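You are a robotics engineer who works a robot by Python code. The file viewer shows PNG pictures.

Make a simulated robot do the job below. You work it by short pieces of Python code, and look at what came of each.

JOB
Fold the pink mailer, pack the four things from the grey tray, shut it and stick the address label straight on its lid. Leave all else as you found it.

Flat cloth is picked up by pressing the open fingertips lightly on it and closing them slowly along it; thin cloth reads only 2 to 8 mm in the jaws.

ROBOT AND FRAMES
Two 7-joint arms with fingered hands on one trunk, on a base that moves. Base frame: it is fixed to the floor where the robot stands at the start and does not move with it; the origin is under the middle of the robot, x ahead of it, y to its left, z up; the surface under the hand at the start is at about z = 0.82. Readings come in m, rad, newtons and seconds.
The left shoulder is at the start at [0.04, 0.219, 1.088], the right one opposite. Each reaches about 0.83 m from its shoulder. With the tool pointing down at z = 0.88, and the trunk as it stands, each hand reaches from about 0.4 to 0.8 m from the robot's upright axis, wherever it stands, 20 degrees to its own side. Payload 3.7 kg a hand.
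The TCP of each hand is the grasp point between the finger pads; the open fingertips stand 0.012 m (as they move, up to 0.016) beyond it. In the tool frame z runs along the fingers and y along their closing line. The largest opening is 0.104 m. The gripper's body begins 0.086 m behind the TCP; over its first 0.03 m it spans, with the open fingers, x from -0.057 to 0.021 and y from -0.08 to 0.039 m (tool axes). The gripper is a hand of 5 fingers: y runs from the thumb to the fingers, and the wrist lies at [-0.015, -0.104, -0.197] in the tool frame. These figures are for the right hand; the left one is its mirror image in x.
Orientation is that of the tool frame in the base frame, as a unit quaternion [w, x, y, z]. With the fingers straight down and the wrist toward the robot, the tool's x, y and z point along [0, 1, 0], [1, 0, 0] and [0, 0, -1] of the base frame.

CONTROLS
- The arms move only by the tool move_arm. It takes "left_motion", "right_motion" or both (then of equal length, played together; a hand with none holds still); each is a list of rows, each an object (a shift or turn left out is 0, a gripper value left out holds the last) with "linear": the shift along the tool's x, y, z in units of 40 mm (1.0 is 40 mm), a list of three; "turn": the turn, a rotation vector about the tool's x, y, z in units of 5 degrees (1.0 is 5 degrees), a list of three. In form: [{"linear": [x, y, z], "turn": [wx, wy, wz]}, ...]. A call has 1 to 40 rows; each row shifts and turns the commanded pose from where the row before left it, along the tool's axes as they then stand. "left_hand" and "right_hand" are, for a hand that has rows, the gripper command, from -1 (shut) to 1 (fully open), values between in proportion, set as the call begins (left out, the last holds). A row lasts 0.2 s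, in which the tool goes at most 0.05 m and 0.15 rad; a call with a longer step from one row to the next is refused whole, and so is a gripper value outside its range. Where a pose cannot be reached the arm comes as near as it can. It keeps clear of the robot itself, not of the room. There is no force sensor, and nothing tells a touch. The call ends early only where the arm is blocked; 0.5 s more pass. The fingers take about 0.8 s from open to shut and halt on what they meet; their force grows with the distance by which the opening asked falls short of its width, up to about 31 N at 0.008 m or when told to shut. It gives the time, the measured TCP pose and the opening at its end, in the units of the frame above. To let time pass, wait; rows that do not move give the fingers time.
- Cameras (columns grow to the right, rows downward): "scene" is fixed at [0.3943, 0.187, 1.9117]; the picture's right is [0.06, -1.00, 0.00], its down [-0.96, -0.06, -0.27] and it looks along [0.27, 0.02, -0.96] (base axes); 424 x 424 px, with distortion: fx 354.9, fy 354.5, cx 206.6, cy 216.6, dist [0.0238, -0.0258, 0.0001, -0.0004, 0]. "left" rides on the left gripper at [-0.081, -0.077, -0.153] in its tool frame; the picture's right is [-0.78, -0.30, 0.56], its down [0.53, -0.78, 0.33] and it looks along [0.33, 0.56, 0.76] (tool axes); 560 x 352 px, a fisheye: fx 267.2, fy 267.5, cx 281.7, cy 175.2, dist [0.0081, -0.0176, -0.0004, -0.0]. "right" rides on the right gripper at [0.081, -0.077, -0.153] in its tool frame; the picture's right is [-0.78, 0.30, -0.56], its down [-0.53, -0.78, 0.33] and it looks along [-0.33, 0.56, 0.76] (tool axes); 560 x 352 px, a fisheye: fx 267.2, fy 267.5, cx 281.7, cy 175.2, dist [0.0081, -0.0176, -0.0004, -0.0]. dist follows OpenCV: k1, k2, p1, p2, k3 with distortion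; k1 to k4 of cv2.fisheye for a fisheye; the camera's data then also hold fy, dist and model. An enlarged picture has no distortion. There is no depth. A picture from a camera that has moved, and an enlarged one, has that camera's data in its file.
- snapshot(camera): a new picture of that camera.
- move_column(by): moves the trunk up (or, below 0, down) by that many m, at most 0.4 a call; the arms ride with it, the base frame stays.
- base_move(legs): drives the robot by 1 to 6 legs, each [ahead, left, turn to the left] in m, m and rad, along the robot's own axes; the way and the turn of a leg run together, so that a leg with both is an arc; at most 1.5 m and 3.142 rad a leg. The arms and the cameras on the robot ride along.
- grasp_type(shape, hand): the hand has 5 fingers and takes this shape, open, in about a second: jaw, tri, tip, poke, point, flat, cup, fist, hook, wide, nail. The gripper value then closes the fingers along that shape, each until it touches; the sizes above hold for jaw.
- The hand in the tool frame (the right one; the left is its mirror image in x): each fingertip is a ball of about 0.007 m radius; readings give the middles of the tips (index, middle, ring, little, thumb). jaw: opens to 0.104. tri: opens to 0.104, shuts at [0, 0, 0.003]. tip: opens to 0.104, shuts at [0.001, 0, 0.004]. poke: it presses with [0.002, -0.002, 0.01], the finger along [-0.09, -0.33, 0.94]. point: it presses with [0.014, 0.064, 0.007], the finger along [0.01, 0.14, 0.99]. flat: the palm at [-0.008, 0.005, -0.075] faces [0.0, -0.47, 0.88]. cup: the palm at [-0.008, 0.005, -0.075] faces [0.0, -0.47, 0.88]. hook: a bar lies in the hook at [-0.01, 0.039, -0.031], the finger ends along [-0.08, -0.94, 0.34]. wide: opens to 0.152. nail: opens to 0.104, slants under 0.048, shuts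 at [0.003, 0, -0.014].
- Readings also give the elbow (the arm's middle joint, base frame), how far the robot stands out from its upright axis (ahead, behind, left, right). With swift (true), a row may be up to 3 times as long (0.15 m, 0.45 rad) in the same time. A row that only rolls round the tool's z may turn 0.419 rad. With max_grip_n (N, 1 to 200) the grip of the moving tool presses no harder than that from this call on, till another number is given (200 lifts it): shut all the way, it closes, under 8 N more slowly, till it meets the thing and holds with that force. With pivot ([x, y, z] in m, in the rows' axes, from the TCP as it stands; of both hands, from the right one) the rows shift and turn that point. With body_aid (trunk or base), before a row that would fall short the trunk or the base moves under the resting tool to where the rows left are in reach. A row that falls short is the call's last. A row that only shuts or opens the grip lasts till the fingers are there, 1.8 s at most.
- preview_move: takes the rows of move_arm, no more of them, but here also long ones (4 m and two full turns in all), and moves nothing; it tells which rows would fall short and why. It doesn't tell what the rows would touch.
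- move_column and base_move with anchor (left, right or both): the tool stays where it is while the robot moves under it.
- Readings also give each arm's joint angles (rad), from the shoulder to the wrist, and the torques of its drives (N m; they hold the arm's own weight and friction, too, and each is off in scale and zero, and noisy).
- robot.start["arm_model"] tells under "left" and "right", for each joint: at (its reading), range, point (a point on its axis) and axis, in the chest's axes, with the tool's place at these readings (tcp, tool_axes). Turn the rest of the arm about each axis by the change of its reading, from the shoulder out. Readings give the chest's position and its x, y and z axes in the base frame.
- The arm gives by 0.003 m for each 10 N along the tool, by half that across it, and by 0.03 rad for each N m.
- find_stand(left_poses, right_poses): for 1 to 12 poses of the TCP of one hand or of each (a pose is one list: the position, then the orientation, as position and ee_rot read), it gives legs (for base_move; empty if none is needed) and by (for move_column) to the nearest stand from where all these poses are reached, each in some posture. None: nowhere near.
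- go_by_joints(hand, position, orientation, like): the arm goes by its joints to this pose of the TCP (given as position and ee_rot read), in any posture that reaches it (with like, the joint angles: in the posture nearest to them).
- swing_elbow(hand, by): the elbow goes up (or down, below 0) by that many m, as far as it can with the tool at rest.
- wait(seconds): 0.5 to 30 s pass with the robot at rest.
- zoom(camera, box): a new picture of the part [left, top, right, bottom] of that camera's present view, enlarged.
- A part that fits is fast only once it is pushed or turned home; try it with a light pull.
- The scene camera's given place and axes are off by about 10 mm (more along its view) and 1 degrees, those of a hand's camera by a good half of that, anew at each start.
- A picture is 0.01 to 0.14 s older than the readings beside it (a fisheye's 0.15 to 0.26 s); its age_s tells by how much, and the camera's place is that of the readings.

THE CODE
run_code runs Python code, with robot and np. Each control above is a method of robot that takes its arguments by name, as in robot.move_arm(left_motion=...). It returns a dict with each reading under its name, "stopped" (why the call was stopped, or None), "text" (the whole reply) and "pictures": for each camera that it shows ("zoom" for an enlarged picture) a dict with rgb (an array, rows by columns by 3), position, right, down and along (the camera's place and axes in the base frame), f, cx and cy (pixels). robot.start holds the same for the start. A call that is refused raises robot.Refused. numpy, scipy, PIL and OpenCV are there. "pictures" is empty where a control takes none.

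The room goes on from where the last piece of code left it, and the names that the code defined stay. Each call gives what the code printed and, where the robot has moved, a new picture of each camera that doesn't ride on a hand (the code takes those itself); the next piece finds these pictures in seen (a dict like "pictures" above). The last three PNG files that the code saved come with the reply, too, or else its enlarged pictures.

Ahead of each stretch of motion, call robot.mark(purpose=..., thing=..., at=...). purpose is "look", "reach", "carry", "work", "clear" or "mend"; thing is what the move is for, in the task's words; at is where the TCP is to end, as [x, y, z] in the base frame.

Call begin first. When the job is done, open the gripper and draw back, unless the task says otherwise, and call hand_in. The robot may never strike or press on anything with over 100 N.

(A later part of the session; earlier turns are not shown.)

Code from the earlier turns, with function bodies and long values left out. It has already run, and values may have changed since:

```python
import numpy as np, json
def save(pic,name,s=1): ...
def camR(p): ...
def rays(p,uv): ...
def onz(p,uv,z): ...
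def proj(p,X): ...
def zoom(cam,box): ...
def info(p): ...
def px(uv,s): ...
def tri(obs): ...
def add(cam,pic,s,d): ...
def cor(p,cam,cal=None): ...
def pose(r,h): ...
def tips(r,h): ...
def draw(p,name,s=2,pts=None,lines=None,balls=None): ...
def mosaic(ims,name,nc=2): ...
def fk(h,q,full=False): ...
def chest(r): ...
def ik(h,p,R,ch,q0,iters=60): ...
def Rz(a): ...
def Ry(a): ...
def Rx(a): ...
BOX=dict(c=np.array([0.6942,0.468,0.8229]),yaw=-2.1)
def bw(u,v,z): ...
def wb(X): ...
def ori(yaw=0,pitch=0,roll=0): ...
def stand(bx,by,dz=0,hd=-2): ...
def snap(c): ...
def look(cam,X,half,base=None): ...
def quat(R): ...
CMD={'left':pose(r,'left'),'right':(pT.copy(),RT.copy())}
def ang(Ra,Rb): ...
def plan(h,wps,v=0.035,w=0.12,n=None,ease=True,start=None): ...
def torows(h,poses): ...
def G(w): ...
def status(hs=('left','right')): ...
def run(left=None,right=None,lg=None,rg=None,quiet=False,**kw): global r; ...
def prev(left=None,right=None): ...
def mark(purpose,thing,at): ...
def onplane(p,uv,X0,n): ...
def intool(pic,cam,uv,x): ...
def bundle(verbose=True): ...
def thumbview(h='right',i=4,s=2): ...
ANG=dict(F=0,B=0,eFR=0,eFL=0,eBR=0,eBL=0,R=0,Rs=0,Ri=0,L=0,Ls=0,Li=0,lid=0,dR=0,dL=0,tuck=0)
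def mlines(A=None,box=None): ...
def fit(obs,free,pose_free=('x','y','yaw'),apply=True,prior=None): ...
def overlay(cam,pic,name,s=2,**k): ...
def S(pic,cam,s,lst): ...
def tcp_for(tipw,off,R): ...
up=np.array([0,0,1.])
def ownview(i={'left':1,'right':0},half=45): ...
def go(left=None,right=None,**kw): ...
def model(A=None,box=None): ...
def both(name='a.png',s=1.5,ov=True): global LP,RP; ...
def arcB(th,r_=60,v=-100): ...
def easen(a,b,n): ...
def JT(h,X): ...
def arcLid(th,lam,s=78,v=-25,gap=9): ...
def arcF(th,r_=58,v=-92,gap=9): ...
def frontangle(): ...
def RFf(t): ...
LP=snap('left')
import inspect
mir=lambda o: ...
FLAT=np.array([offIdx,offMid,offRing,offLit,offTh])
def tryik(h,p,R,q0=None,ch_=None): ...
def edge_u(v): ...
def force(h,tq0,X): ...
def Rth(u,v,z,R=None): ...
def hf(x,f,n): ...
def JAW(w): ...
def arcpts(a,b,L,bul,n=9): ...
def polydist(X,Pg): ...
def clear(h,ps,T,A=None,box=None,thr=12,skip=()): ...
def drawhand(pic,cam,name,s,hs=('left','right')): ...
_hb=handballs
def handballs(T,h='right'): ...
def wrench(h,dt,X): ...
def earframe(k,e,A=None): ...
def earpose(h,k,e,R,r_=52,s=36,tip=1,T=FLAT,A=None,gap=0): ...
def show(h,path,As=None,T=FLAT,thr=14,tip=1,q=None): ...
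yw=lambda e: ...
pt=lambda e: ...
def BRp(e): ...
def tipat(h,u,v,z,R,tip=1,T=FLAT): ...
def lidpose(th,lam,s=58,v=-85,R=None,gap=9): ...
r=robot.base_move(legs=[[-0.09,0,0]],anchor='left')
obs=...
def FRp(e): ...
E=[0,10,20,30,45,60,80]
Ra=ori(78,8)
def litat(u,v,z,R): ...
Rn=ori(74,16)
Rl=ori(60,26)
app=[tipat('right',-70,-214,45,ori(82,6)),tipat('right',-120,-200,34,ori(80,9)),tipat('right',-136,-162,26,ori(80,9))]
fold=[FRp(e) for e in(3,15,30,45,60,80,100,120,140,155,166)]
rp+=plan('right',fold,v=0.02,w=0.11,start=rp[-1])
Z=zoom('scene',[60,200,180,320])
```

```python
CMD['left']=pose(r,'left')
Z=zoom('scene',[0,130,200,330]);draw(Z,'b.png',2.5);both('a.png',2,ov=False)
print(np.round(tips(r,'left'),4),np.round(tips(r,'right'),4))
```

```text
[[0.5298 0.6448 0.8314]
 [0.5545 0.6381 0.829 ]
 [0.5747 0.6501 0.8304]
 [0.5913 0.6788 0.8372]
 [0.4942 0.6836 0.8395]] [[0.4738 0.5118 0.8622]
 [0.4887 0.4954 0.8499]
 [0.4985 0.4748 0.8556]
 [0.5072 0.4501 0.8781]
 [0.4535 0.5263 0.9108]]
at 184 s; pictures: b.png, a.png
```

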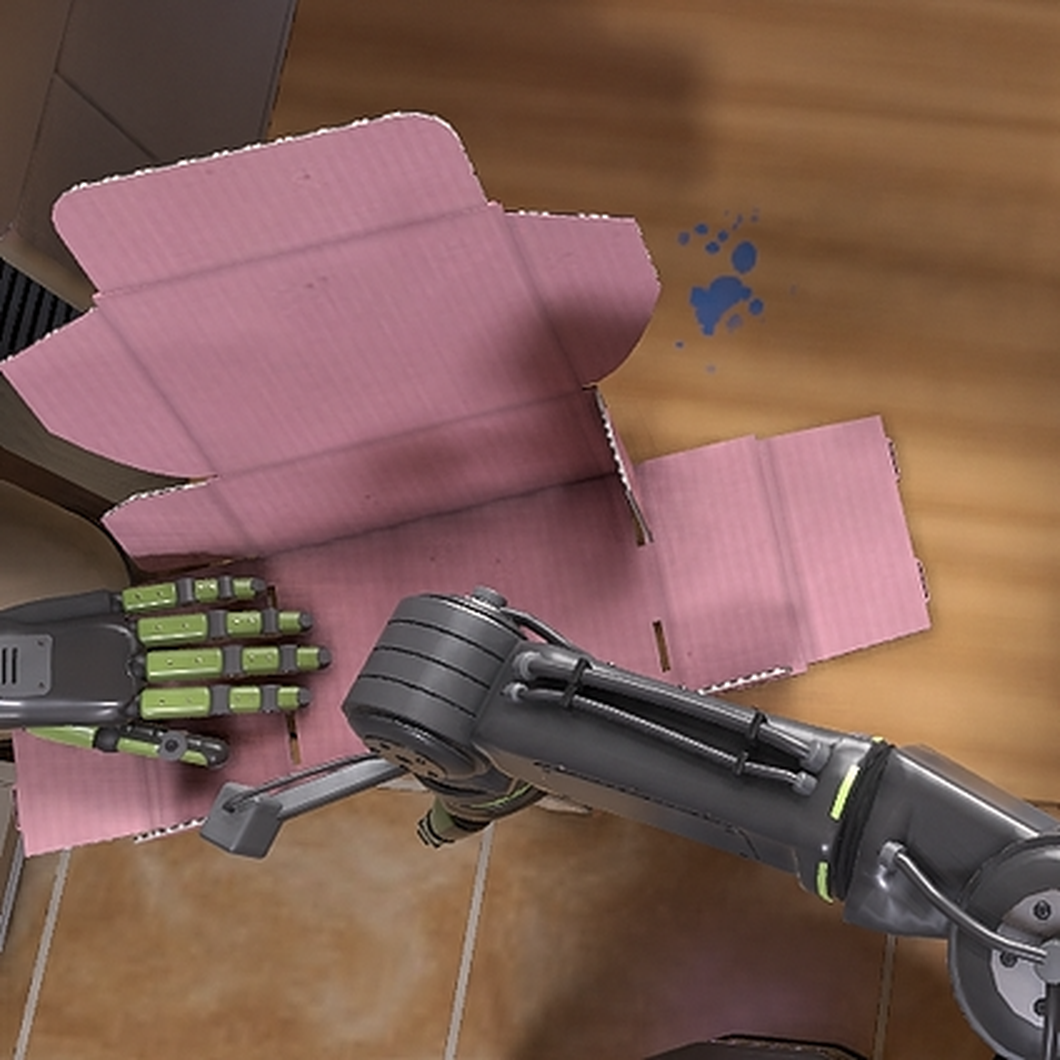

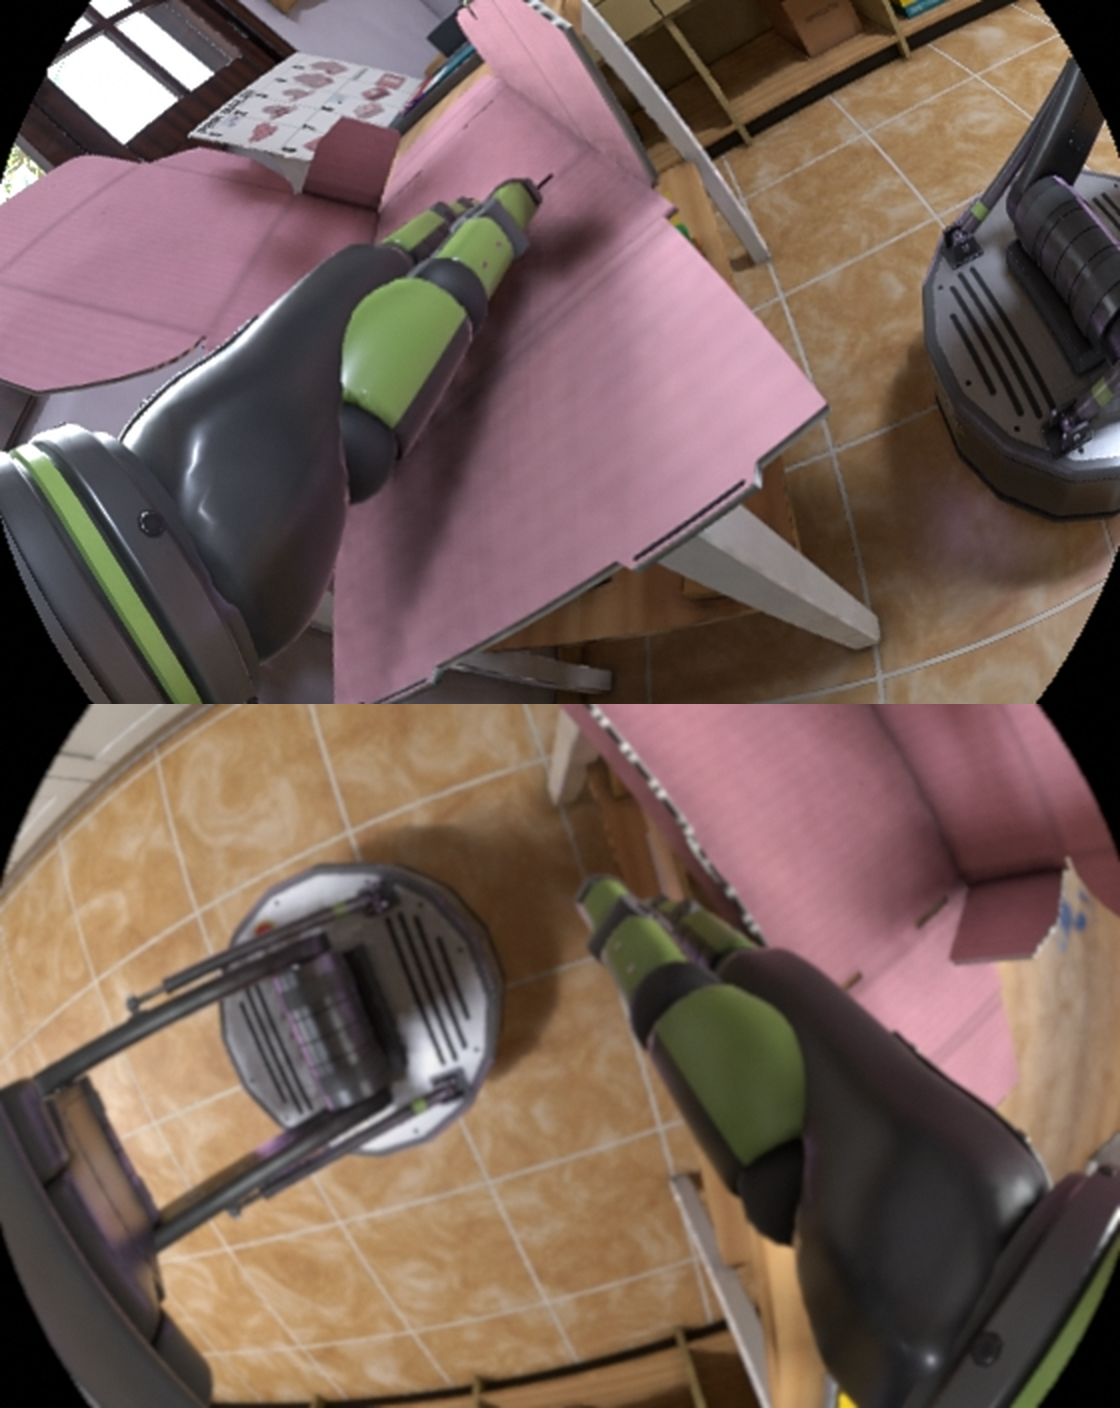

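```python
BOX['yaw']=17;BOX['c']=np.array([0.575,0.56,0.8233]);ANG['eFR']=0
obs=S(Z,'scene',2.5,[((879,416),'Ri',10),((931,626),'Ri',1),((657,622),'slotRn',1),((665,670),'slotRn',0),((642,545),'slotRf',1),((296,763),'slotLn',0),((636,219),'dR',5),((754,436),'R',2),((26,856),'Li',1),((598,389),'B',1),((500,203),'lid',1),((93,294),'lid',2),((103,520),'eBL',3),((647,540),'eBR',2)])
obs+=S(RP,'right',2,[((946,194),'slotRf',0),((919,220),'slotRf',1),((860,271),'slotRn',1),((953,257),'eBR',2)])+S(LP,'left',2,[((826,407),'Li',1),((551,176),'slotLn',0),((571,30),'eFL',3),((654,184),'eFL',2),((303,190),'B',1)])
fit(obs,['B','lid','F','eBR','eFL'],pose_free=('x','y','yaw'));print([round(edge_u(v)) for v in(117,90,0,-117,-230)])
overlay('scene',Z,'b.png',2);both('a.png',1.5)
print(np.round(wb(tips(r,'left')),1).tolist());print(np.round(wb(tips(r,'right')),1).tolist());print(clear('right',pose(r,'right'),FLAT,thr=30))
```

```text
{'B': 66.6, 'lid': -3.6, 'F': 79.0, 'eBR': 84.5, 'eFL': 0.8} {'c': array([0.5781, 0.5577, 0.8233]), 'yaw': np.float64(17.663697526159506)} rms 1.47
[-36, -46, -78, -119, -158]
[[-19.6, 97.6, 8.1], [1.9, 83.7, 5.7], [24.8, 89.0, 7.1], [49.4, 111.3, 13.9], [-41.7, 145.4, 16.2]]
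[[-113.3, -12.1, 38.9], [-104.1, -32.3, 26.6], [-101.0, -54.9, 32.3], [-100.2, -81.0, 54.8], [-128.2, 7.9, 87.5]]
F/litT:5 eFR/lit:27
at 184 s; pictures: b.png, a.png
```

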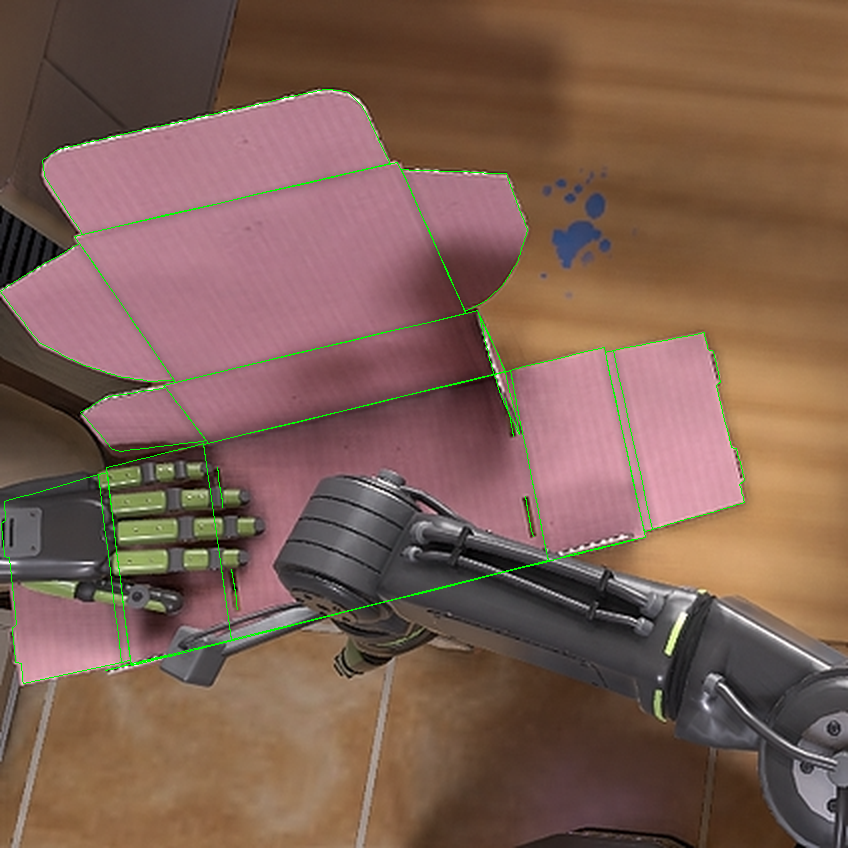

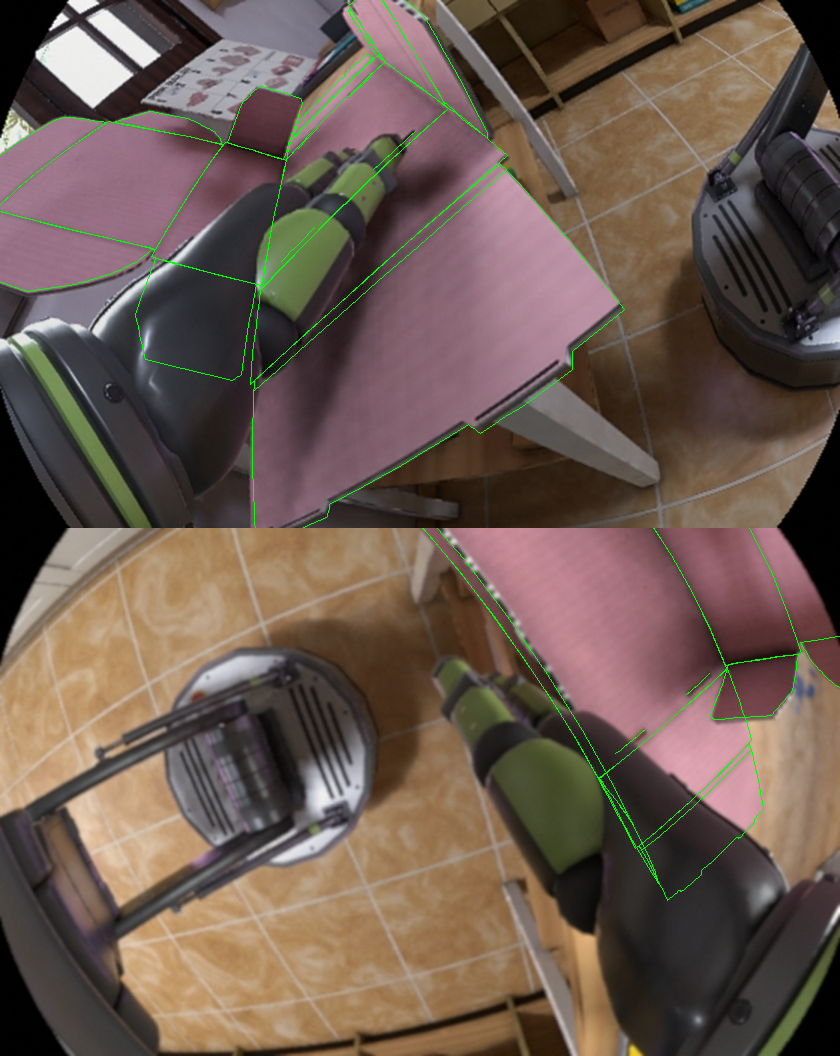

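```python
def hh(psL,TL,psR,TR):
    A,ra,na=handballs(TL,'left');B,rb,nb=handballs(TR,'right');A=psL[0]+A@psL[1].T;B=psR[0]+B@psR[1].T
    D=np.linalg.norm(A[:,None]-B[None],axis=2)-ra[:,None]-rb[None];i,j=np.unravel_index(D.argmin(),D.shape);return 'HH %s/%s:%d'%(na[i],nb[j],D[i,j]*1000)
RH=ori(72,0);HOLD=(bw(0,-56,11),RH);TH=JAW(0.078)
print(clear('right',HOLD,TH,thr=25),tryik('right',*HOLD)[1]);print(np.round(wb(HOLD[0]+TH@RH.T)).tolist())
def BLp(e): return earpose('left','eBL',e,ori(-np.interp(e,[-8,50,110,165],[82,84,68,46]),np.interp(e,[-8,50,110,165],[6,-5,-22,-26])),r_=np.interp(e,[-8,60,165],[46,48,52]),s=np.interp(e,[0,60,165],[36,28,22]))
def FLp(e): return earpose('left','eFL',e,ori(-np.interp(e,[0,60,110,165],[76,74,64,50]),np.interp(e,[0,30,90,165],[4,-8,-33,-46]),-np.interp(e,[0,90,165],[0,5,10])),r_=np.interp(e,[0,20,60,165],[24,36,50,56]),s=np.interp(e,[0,90,165],[30,26,20]))
for f,k,E in((BLp,'eBL',[-8,20,50,80,110,140,165]),(FLp,'eFL',[0,20,50,80,110,140,165])):
    ps=[f(e) for e in E];show('left',ps,[{k:e,**({'eBL':85} if k=='eFL' else {})} for e in E]);print([hh(p,FLAT,HOLD,TH) for p in ps])
p0,R0=CMD['right']
rp=plan('right',[(p0+Rz(BOX['yaw'])@[-0.008,0,0.035],R0),(bw(-110,-70,175),ori(40,-30)),(bw(-30,-70,150),ori(66,-6))],v=0.035)
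show('right',rp,thr=25)
```

```text
base/midT:-1 R/thT:11 B/litT:22 q [ 1.32  0.18 -1.31  1.13  1.69 -1.16 -0.77] e 0.0 a 0.0 elbow [0.41 0.19 1.01] wrist [0.61 0.4  1.03]
[[9.0, -10.0, 8.0], [25.0, -16.0, 7.0], [41.0, -20.0, 11.0], [55.0, -26.0, 28.0], [-15.0, -101.0, 9.0]]
[132. 153.  14.] {'eBL': -8} eBL/idx:0 | q [ 0.95  1.06 -0.89  1.16  1.95 -1.25 -1.21] e 0.0 a 0.0 el
[ 97. 167.  27.] {'eBL': 20} eBL/idxT:0 | q [ 0.91  1.17 -0.83  1.36  1.88 -1.29 -1.08] e 0.0 a 0.0 el
[ 63. 157.  37.] {'eBL': 50} eBL/idxT:0 | q [ 0.95  1.24 -0.86  1.56  1.81 -1.33 -0.91] e 0.0 a 0.0 el
[ 43. 130.  43.] {'eBL': 80} eBL/midT:0 | q [ 1.1   1.24 -0.99  1.79  1.64 -1.37 -0.49] e 0.0 a 0.0 el
[ 39. 104.  43.] {'eBL': 110} eBL/midT:0 | q [ 1.35  1.13 -1.22  1.84  1.56 -1.49 -0.15] e 0.0 a 0.0 el
[49. 80. 37.] {'eBL': 140} eBL/midT:0 | q [ 1.48  1.04 -1.39  1.86  1.52 -1.47  0.19] e 0.0 a 0.0 el
[62. 66. 29.] {'eBL': 165} eBL/ringT:0 B/ringT:8 | q [ 1.55  0.95 -1.49  1.82  1.5  -1.46  0.42] e 0.0 a 0.0 el
['HH idxT/ringT:179', 'HH midT/ringT:181', 'HH midT/idxT:164', 'HH midT/idxT:134', 'HH idxT/idxT:108', 'HH idxT/idxT:79', 'HH idxT/idxT:65']
[-125.  137.   21.] {'eFL': 0, 'eBL': 85} eFL/litT:0 | q [ 0.72  1.85 -1.2   2.38  1.89 -0.47 -0.75] e 0.0 a 0.0 el
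[-88. 155.  27.] {'eFL': 20, 'eBL': 85} eFL/ringT:0 | q [ 0.76  1.76 -1.02  2.28  1.85 -0.78 -0.58] e 0.0 a 0.0 el
[-52. 151.  33.] {'eFL': 50, 'eBL': 85} eFL/ringT:0 | q [ 0.84  1.48 -0.8   2.15  1.69 -1.31 -0.31] e 0.0 a 0.0 el
[-32. 130.  35.] {'eFL': 80, 'eBL': 85} eFL/midT:0 | q [ 1.31  1.21 -1.16  2.03  1.63 -1.62 -0.03] e 0.0 a 0.0 el
[-24. 114.  35.] {'eFL': 110, 'eBL': 85} eFL/idxT:0 F/thT:14 | q [ 1.62  1.07 -1.5   1.93  1.72 -1.64  0.16] e 0.0 a 0.0 el
[-24.  89.  32.] {'eFL': 140, 'eBL': 85} eFL/idxT:0 eBL/litT:12 | q [ 1.73  0.93 -1.65  1.85  1.81 -1.63  0.37] e 0.0 a 0.0 el
[-40.  66.  27.] {'eFL': 165, 'eBL': 85} eFL/idxT:0 F/thT:9 | q [ 1.75  0.83 -1.69  1.82  1.88 -1.63  0.57] e 0.0 a 0.0 el
['HH ringT/idxT:185', 'HH midT/idxT:178', 'HH midT/idxT:160', 'HH midT/idxT:134', 'HH midT/idxT:117', 'HH midT/idxT:93', 'HH midT/idxT:78']
[-108.  -32.   39.] {} F/litT:7 | q [ 1.76  0.21 -1.65  1.58  1.98 -1.59  0.76] e 0.0 a 0.0 el
[-112.  -32.   59.] {} F/ringT:13 | q [ 1.8   0.22 -1.64  1.59  2.02 -1.61  0.76] e 0.0 a 0.0 el
[-107.  -27.   78.] {} F/midT:11 | q [ 1.84  0.22 -1.63  1.6   2.02 -1.61  0.71] e 0.0 a 0.0 el
[-90. -23.  98.] {} F/midT:18 | q [ 1.88  0.21 -1.62  1.58  1.99 -1.6   0.61] e 0.0 a 0.0 el
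[-69. -20. 114.] {}  | q [ 1.9   0.2  -1.61  1.53  1.96 -1.59  0.49] e 0.0 a 0.0 el
[-47. -18. 127.] {}  | q [ 1.9   0.19 -1.6   1.48  1.92 -1.58  0.37] e 0.0 a 0.0 el
[-28. -14. 137.] {}  | q [ 1.9   0.19 -1.58  1.45  1.87 -1.55  0.25] e 0.0 a 0.0 el
[-16.  -8. 144.] {}  | q [ 1.87  0.21 -1.54  1.43  1.83 -1.52  0.15] e 0.0 a 0.0 el
[ -5.  -1. 151.] {}  | q [ 1.82  0.22 -1.5   1.41  1.81 -1.48  0.04] e 0.0 a 0.0 el
[  5.   5. 156.] {}  | q [ 1.77  0.24 -1.45  1.39  1.79 -1.45 -0.07] e 0.0 a 0.0 el
[ 13.  12. 159.] {}  | q [ 1.72  0.25 -1.4   1.36  1.77 -1.41 -0.19] e 0.0 a 0.0 el
[ 19.  18. 160.] {}  | q [ 1.66  0.25 -1.35  1.33  1.76 -1.38 -0.31] e 0.0 a 0.0 el
[ 23.  22. 159.] {}  | q [ 1.62  0.25 -1.31  1.31  1.75 -1.37 -0.39] e 0.0 a 0.0 el
[ 24.  24. 158.] {}  | q [ 1.59  0.25 -1.29  1.3   1.74 -1.36 -0.44] e 0.0 a 0.0 el
at 184 s; pictures: none, as the robot has not moved
```

```python
p0,R0=CMD['right']
rp=plan('right',[tipat('right',-115,-33,68,R0),tipat('right',-78,-22,108,ori(42,-34)),(bw(-22,-62,104),ori(68,-5))],v=0.04,w=0.14)
show('right',rp,thr=20)
RH=ori(72,0);HOLD=(bw(-8,-52,11),RH)
mark('mend','base of the pink mailer',HOLD[0])
go(right=rp)
r=robot.grasp_type(shape='jaw',hand='right')
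TQR=np.array(r['right_joint torques'])
go(right=plan('right',[(HOLD[0]+up*0.03,RH),(HOLD[0]-up*0.015,RH)],v=0.025),rg=G(0.082))
print(np.round(wb(tips(r,'right')),1).tolist());print('F',force('right',TQR,pose(r,'right')[0]))
Z=zoom('scene',[0,130,200,330]);drawhand(Z,'scene','b.png',2);both('a.png',1.5)
```

```text
[-109.  -32.   42.] {} F/litT:7 | q [ 1.77  0.21 -1.65  1.58  1.99 -1.59  0.76] e 0.0 a 0.0 el
[-115.  -33.   66.] {} F/ringT:15 | q [ 1.82  0.22 -1.63  1.6   2.03 -1.62  0.77] e 0.0 a 0.0 el
[-112.  -29.   78.] {} F/ringT:15 | q [ 1.85  0.23 -1.63  1.62  2.02 -1.61  0.7 ] e 0.0 a 0.0 el
[-105.  -27.   89.] {} F/midT:16 | q [ 1.88  0.24 -1.63  1.64  1.99 -1.59  0.6 ] e 0.0 a 0.0 el
[-95. -26.  98.] {} F/midT:19 | q [ 1.89  0.25 -1.63  1.65  1.95 -1.57  0.49] e 0.0 a 0.0 el
[-84. -24. 105.] {}  | q [ 1.9   0.26 -1.62  1.66  1.9  -1.55  0.37] e 0.0 a 0.0 el
[-73. -19. 112.] {}  | q [ 1.88  0.28 -1.6   1.66  1.86 -1.51  0.26] e 0.0 a 0.0 el
[-58. -11. 118.] {}  | q [ 1.82  0.32 -1.55  1.64  1.81 -1.46  0.15] e 0.0 a 0.0 el
[-40.  -1. 121.] {}  | q [ 1.75  0.33 -1.49  1.6   1.77 -1.42  0.01] e 0.0 a 0.0 el
[-19.  10. 121.] {}  | q [ 1.67  0.32 -1.44  1.53  1.74 -1.37 -0.14] e 0.0 a 0.0 el
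[  4.  22. 119.] {}  | q [ 1.58  0.28 -1.37  1.43  1.71 -1.33 -0.3 ] e 0.0 a 0.0 el
[ 21.  30. 116.] {}  | q [ 1.52  0.25 -1.32  1.33  1.7  -1.31 -0.43] e 0.0 a 0.0 el
[ 29.  34. 114.] {}  | q [ 1.49  0.22 -1.29  1.28  1.69 -1.31 -0.5 ] e 0.0 a 0.0 el
t 186.8
left box [  4.2 178.9 -45. ] err mm [-0.2 -0.4 -0.1] deg [ 0.  -0.1  0. ] w 0.0002 q [ 0.83  1.18 -1.08  1.51  2.29 -1.04 -1.47] tq [9.58, 4.61, 3.49, 1.32, 0.24, -0.04, -0.18]
right box [-22.1 -59.7 102.1] err mm [-0.1  2.3 -1.9] deg [-0.   0.  -0.1] w 0.0002 q [ 1.57  0.25 -1.43  1.31  1.79 -1.22 -0.5 ] tq [16.8, 0.98, 6.55, -0.1, 0.19, 0.72, 0.19]
t 189.5
left box [  1.4 180.2 -45.2] err mm [-3.1  0.9 -0.3] deg [ 0.1 -0.1  0.1] w 0.0002 q [ 0.83  1.18 -1.08  1.51  2.28 -1.04 -1.47] tq [8.81, 5.1, 3.5, 1.13, 0.19, -0.17, -0.21]
right box [ -5.8 -47.9  11. ] err mm [ 2.2  4.1 15. ] deg [ 0.3 -0.6 -0. ] w 0.079 q [ 1.38  0.21 -1.45  1.19  1.78 -1.06 -0.74] tq [6.09, 1.15, -3.12, -0.92, -1.43, -1.12, -0.05]
[[3.4, -0.4, 7.0], [18.4, -9.5, 7.7], [36.6, -10.6, 11.0], [49.5, -15.2, 26.2], [-20.9, -93.3, 7.4]]
F [ -1.8   1.  -23.3]
at 190 s; pictures: scene, b.png, a.png
```

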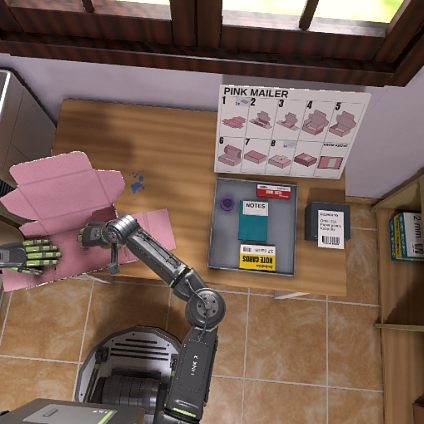

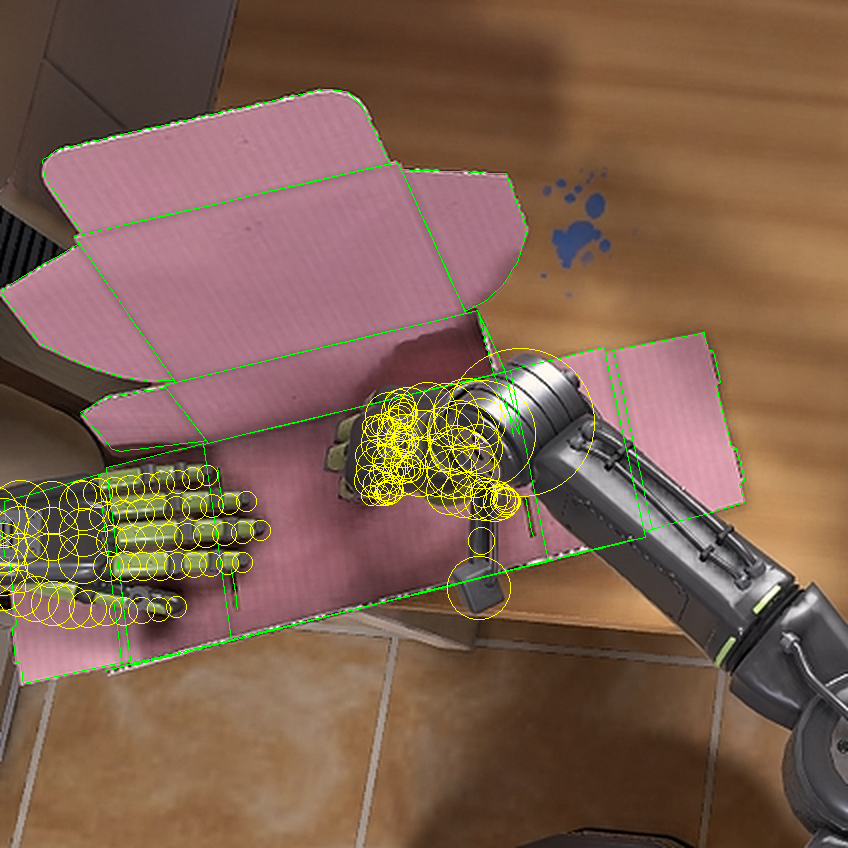

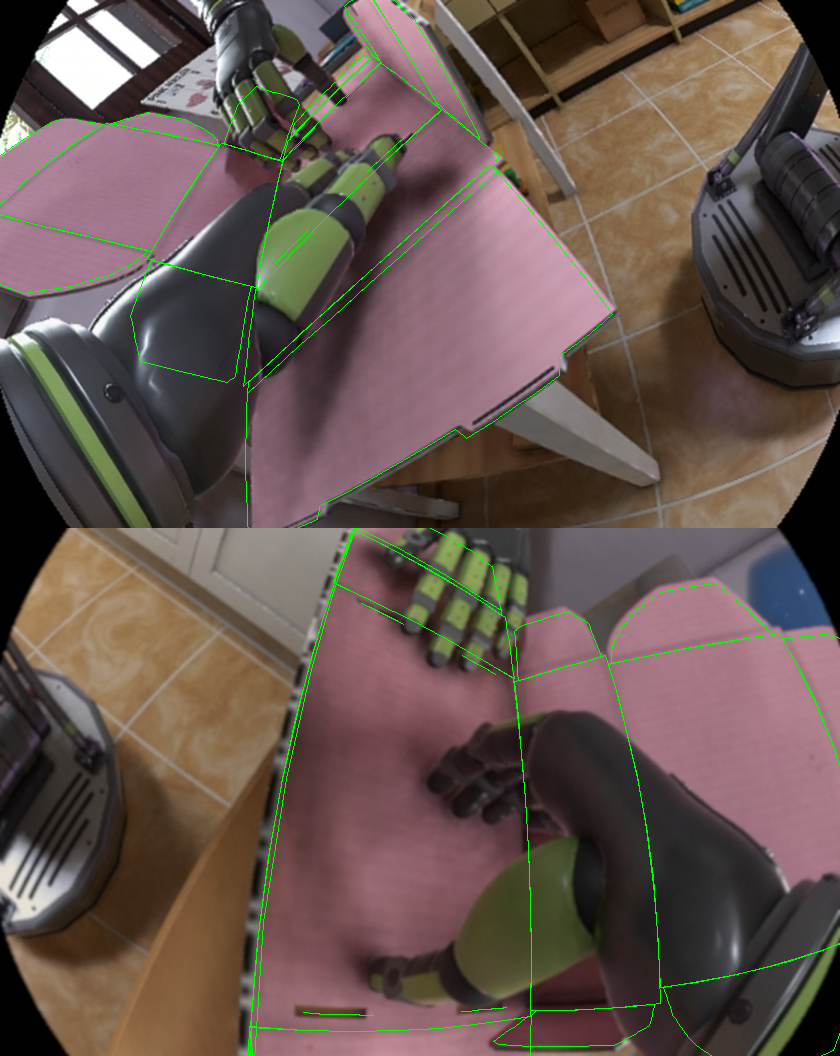

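```python
src=inspect.getsource(_hb).replace("bul=np.cross(d,xH)*-1","bul=np.cross(d,xH)").replace("def handballs","def _hb");exec(src)
CMD['left']=pose(r,'left') if np.linalg.norm(CMD['left'][0]-pose(r,'left')[0])>0.01 else CMD['left']
Ra=ori(-82,10)
app=[tipat('left',0,110,20,ori(-94,16)),tipat('left',-20,190,30,ori(-88,12)),tipat('left',-75,212,34,ori(-84,10)),tipat('left',-122,198,32,ori(-80,8)),tipat('left',-136,162,26,ori(-79,7))]
lp=plan('left',app,v=0.036)[:-1];show('left',lp,thr=16)
fold=[FLp(e) for e in(3,15,30,45,60,80,100,120,140,155,165)]
lp+=plan('left',fold,v=0.02,w=0.11,start=lp[-1])
print(len(lp),hh(fold[-1],FLAT,pose(r,'right'),np.array(r['right_fingertips'])))
mark('work','front left ear of the pink mailer',lp[-1][0])
go(left=lp)
print(np.round(wb(tips(r,'left')),1).tolist());print('F',force('right',TQR,pose(r,'right')[0]))
ANG['eFL']=158
Z=zoom('scene',[0,180,150,330]);drawhand(Z,'scene','b.png',2);both('a.png',2)
```

```text
[ 1. 93. 12.] {} base/midT:4 L/idxT:8 | q [ 0.6   1.14 -0.73  1.52  2.14 -1.14 -1.37] e 0.0 a 0.0 el
[ -1. 116.  21.] {} L/midT:13 base/midT:13 | q [ 0.41  1.15 -0.47  1.58  2.06 -1.19 -1.29] e 0.0 a 0.0 el
[ -5. 152.  26.] {}  | q [ 0.2   1.17 -0.2   1.61  2.02 -1.26 -1.27] e 0.0 a 0.0 el
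[-13. 183.  29.] {}  | q [-0.02  1.17  0.06  1.65  1.98 -1.31 -1.24] e 0.0 a 0.0 el
[-34. 196.  32.] {}  | q [-0.24  1.12  0.32  1.76  1.92 -1.35 -1.17] e 0.0 a 0.0 el
[-64. 208.  34.] {}  | q [-0.41  1.02  0.56  1.89  1.85 -1.42 -1.11] e 0.0 a 0.0 el
[-94. 213.  34.] {}  | q [-0.52  0.9   0.71  2.03  1.79 -1.47 -1.04] e 0.0 a 0.0 el
[-122.  199.   32.] {}  | q [-0.58  0.81  0.77  2.18  1.72 -1.49 -0.94] e 0.0 a 0.0 el
[-132.  176.   29.] {}  | q [-0.58  0.79  0.73  2.27  1.65 -1.45 -0.85] e 0.0 a 0.0 el
27 HH mid/idx:60
t 196.2
left box [-107.4  122.3   89.6] err mm [-0.7 -0.8 -2.1] deg [ 0.6 -0.1  0.1] w 0.0959 q [-0.91  2.5   0.77  1.83  2.21 -1.24  0.39] tq [13.93, 1.35, 3.79, -1.36, 0.16, 0.02, -0.14]
right box [ -6.8 -49.5  10.4] err mm [ 1.2  2.5 14.4] deg [ 0.7 -0.3 -0. ] w 0.083 q [ 1.38  0.21 -1.44  1.19  1.79 -1.06 -0.75] tq [5.68, 0.97, -3.07, -1.31, -1.61, -0.91, -0.09]
[[-56.7, 50.8, 38.2], [-39.8, 66.0, 24.3], [-27.0, 85.2, 31.0], [-19.1, 109.4, 53.3], [-81.2, 42.9, 85.4]]
F [ -0.1   1.7 -24.7]
at 196 s; pictures: scene, b.png, a.png
```

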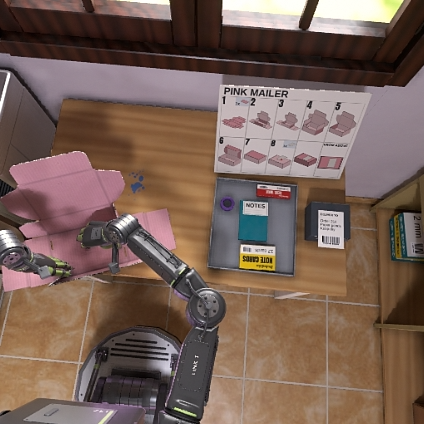

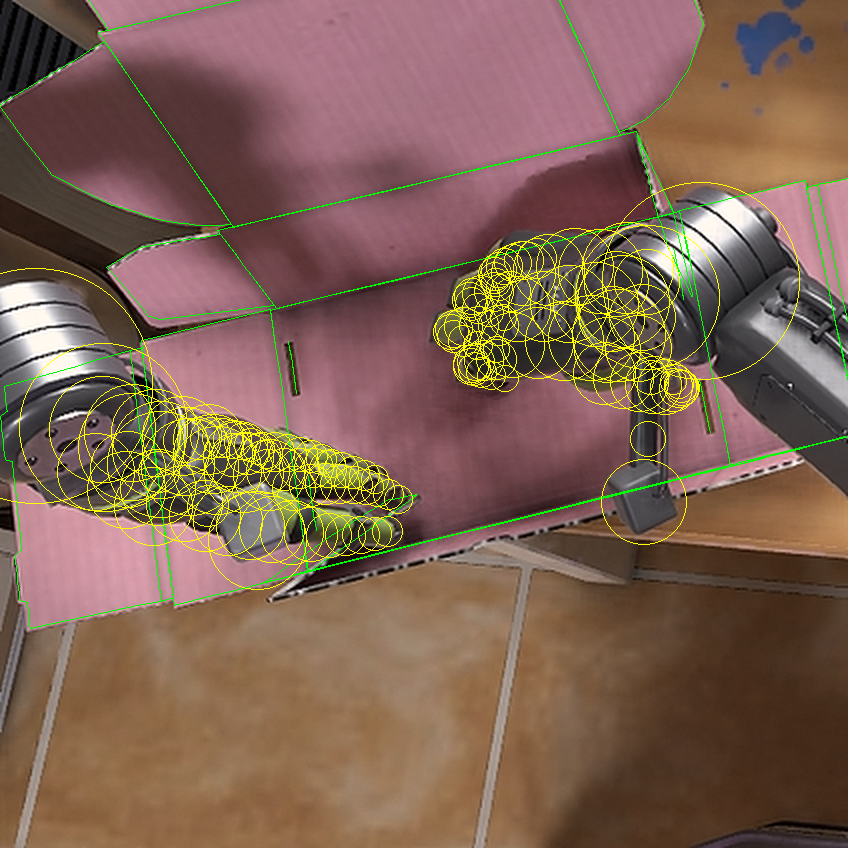

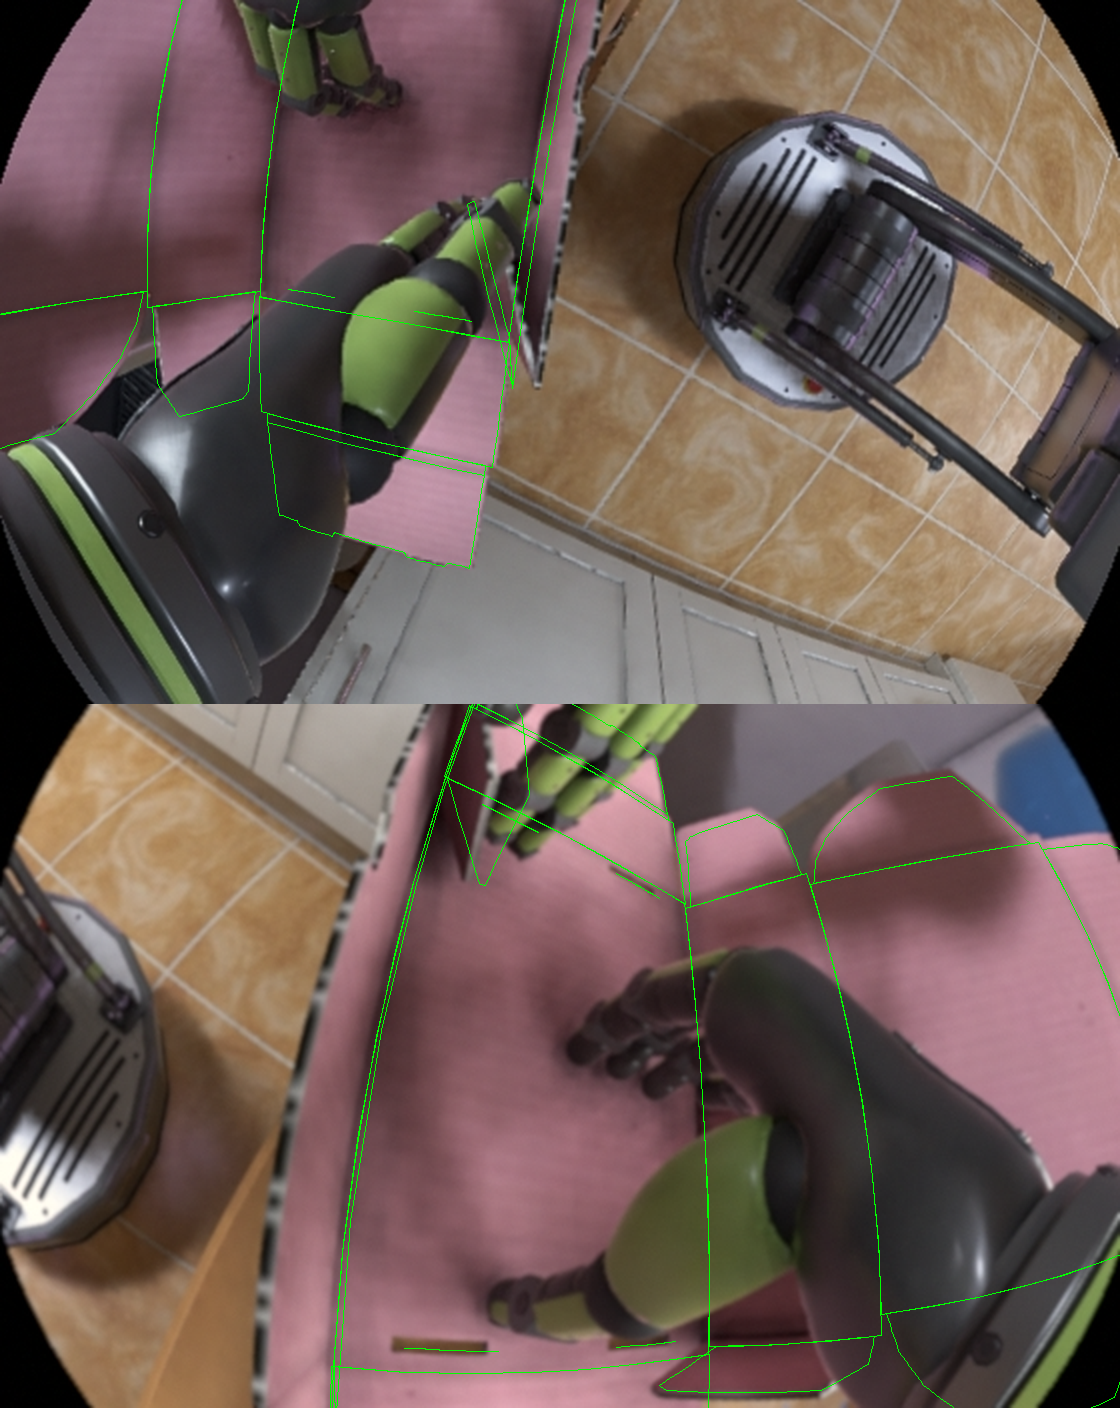

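```python
ANG.update(eFL=85,F=70)
Rn=ori(-72,12)
def litL(u,v,z,R): return tipat('left',u,v,z,R,tip=3)
out=[FLp(e) for e in(140,115,90)]+[tipat('left',-35,152,40,ori(-70,-14)),tipat('left',-92,152,44,ori(-72,2)),tipat('left',-136,118,45,Rn),litL(-114,102,54,Rn)]
lp=plan('left',out,v=0.032,w=0.135)
show('left',lp[6:],thr=14)
nud=plan('left',[litL(-83,100,56,Rn)],n=4,start=lp[-1])
show('left',nud[-1:],[dict(F=89)],thr=14)
prev(left=lp+nud)
mark('work','front wall of the pink mailer',nud[-1][0])
go(left=lp+nud)
ANG['F']=89
print(np.round(wb(tips(r,'left')),1).tolist())
Z=zoom('scene',[0,180,150,330]);overlay('scene',Z,'b.png',2);both('a.png',1.5)
```

```text
[-32. 151.  40.] {}  | q [-0.44  1.83  0.33  2.14  1.81 -1.   -0.26] e 0.0 a 0.0 el
[-43. 152.  41.] {}  | q [-0.19  1.47  0.2   2.19  1.64 -1.19 -0.31] e 0.0 a 0.0 el
[-73. 153.  42.] {}  | q [-0.39  1.14  0.51  2.29  1.55 -1.34 -0.41] e 0.0 a 0.0 el
[-99. 150.  44.] {}  | q [-0.49  0.93  0.63  2.35  1.54 -1.36 -0.52] e 0.0 a 0.0 el
[-124.  134.   42.] {}  | q [-0.54  0.78  0.64  2.43  1.5  -1.35 -0.57] e 0.0 a 0.0 el
[-138.  111.   45.] {}  | q [-0.54  0.7   0.58  2.49  1.45 -1.31 -0.57] e 0.0 a 0.0 el
[-145.   85.   44.] {}  | q [-0.51  0.73  0.46  2.49  1.36 -1.26 -0.47] e 15.0 a 2.6 e
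[-146.   67.   43.] {} F/litT:11 eFL/litT:11 | q [-0.47  0.79  0.36  2.49  1.28 -1.2  -0.38] e 23.3 a 3.9 e
[-145.   57.   43.] {} F/litT:10 eFL/lit:12 | q [-0.44  0.84  0.29  2.49  1.24 -1.16 -0.32] e 26.1 a 4.2 e
[-114.   55.   45.] {'F': 89} F/litT:-1 eFL/lit:4 | q [-0.47  1.29  0.17  2.47  1.29 -0.72 -0.16] e 0.0 a 0.0 el
19 rows: left hand would fall short: row 13, 14 (row 13: joint 4 at its end (1 is at the shoulder); short by 0.019 m and 0.0 rad; another posture of the arm reaches the last pose; with body_aid the robot looks for a place from which the rows are in reach)
left fingertips at the last pose, as now bent (base frame): [[0.426, 0.569, 0.87], [0.451, 0.574, 0.866], [0.463, 0.594, 0.868], [0.465, 0.628, 0.872], [0.378, 0.588, 0.882]]
Traceback (most recent call last):
  File "code100", line 11, in <module>
    go(left=lp+nud)
    ~~^^^^^^^^^^^^^
  File "code34", line 7, in go
    if 'every row is in reach' not in t: raise RuntimeError('preview: '+t)
                                         ^^^^^^^^^^^^^^^^^^^^^^^^^^^^^^^^^
RuntimeError: preview: left hand would fall short: row 13, 14 (row 13: joint 4 at its end (1 is at the shoulder); short by 0.019 m and 0.0 rad; another posture of the arm reaches the last pose; with body_aid the robot looks for a place from which the rows are in reach)
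left fingertips at the last pose, as now bent (base frame): [[0.426, 0.569, 0.87], [0.451, 0.574, 0.866], [0.463, 0.594, 0.868], [0.465, 0.628, 0.872], [0.378, 0.588, 0.882]]
at 196 s; pictures: scene
```

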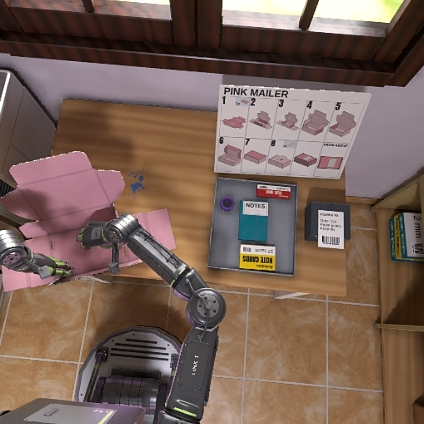

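```python
Rn=ori(-84,21)
out=[FLp(e) for e in(140,115,90)]+[tipat('left',-35,152,40,ori(-72,-12)),tipat('left',-94,152,45,ori(-79,7)),tipat('left',-140,120,48,Rn),litL(-113,102,54,Rn)]
lp=plan('left',out,v=0.032,w=0.135)
show('left',lp[8:],thr=14)
nud=plan('left',[litL(-83,101,56,Rn)],n=4,start=lp[-1])
show('left',nud[-1:],[dict(F=89)],thr=14)
mark('work','front wall of the pink mailer',nud[-1][0])
go(left=lp+nud)
ANG['F']=89
print(np.round(wb(tips(r,'left')),1).tolist())
Z=zoom('scene',[0,180,150,330]);overlay('scene',Z,'b.png',2);both('a.png',1.5)
```

```text
[-54. 152.  42.] {}  | q [-0.35  1.32  0.39  2.17  1.66 -1.23 -0.49] e 0.0 a 0.0 el
[-78. 153.  44.] {}  | q [-0.41  1.07  0.52  2.21  1.64 -1.33 -0.63] e 0.0 a 0.0 el
[-101.  150.   45.] {}  | q [-0.46  0.92  0.59  2.22  1.68 -1.35 -0.78] e 0.0 a 0.0 el
[-126.  135.   44.] {}  | q [-0.49  0.78  0.58  2.24  1.71 -1.35 -0.9 ] e 0.0 a 0.0 el
[-142.  114.   48.] {}  | q [-0.49  0.71  0.53  2.26  1.72 -1.32 -0.96] e 0.0 a 0.0 el
[-149.   90.   48.] {} F/litT:12 eFL/litT:12 | q [-0.47  0.72  0.45  2.31  1.66 -1.26 -0.89] e 0.0 a 0.0 el
[-152.   72.   49.] {} F/litT:8 eFL/litT:8 | q [-0.44  0.73  0.38  2.34  1.61 -1.21 -0.83] e 0.0 a 0.0 el
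[-153.   63.   49.] {} F/litT:9 eFL/lit:9 | q [-0.43  0.75  0.34  2.36  1.59 -1.18 -0.8 ] e 0.0 a 0.0 el
[-123.   62.   51.] {'F': 89} F/litT:-1 eFL/lit:1 | q [-0.48  1.21  0.18  2.27  1.83 -0.73 -0.88] e 0.0 a 0.0 el
t 201.4
left box [-146.4  153.4   -8. ] err mm [-2.4  0.9 -2.2] deg [ 0.6  0.3 -0.4] w 0.0959 q [-0.43  1.09  0.2   2.28  1.74 -0.86 -0.83] tq [4.07, 5.78, 3.5, 2.28, 0.51, 1.02, -0.03]
right box [ -6.5 -48.5  10.8] err mm [ 1.5  3.5 14.8] deg [ 0.7 -0.6 -0. ] w 0.0811 q [ 1.38  0.22 -1.44  1.19  1.79 -1.06 -0.75] tq [5.68, 1.3, -2.27, -0.71, -1.3, -0.88, -0.1]
[[-149.2, 70.8, 47.7], [-125.6, 61.4, 47.7], [-104.7, 73.4, 47.9], [-85.7, 100.5, 55.2], [-182.4, 113.1, 55.9]]
at 201 s; pictures: scene, b.png, a.png
```

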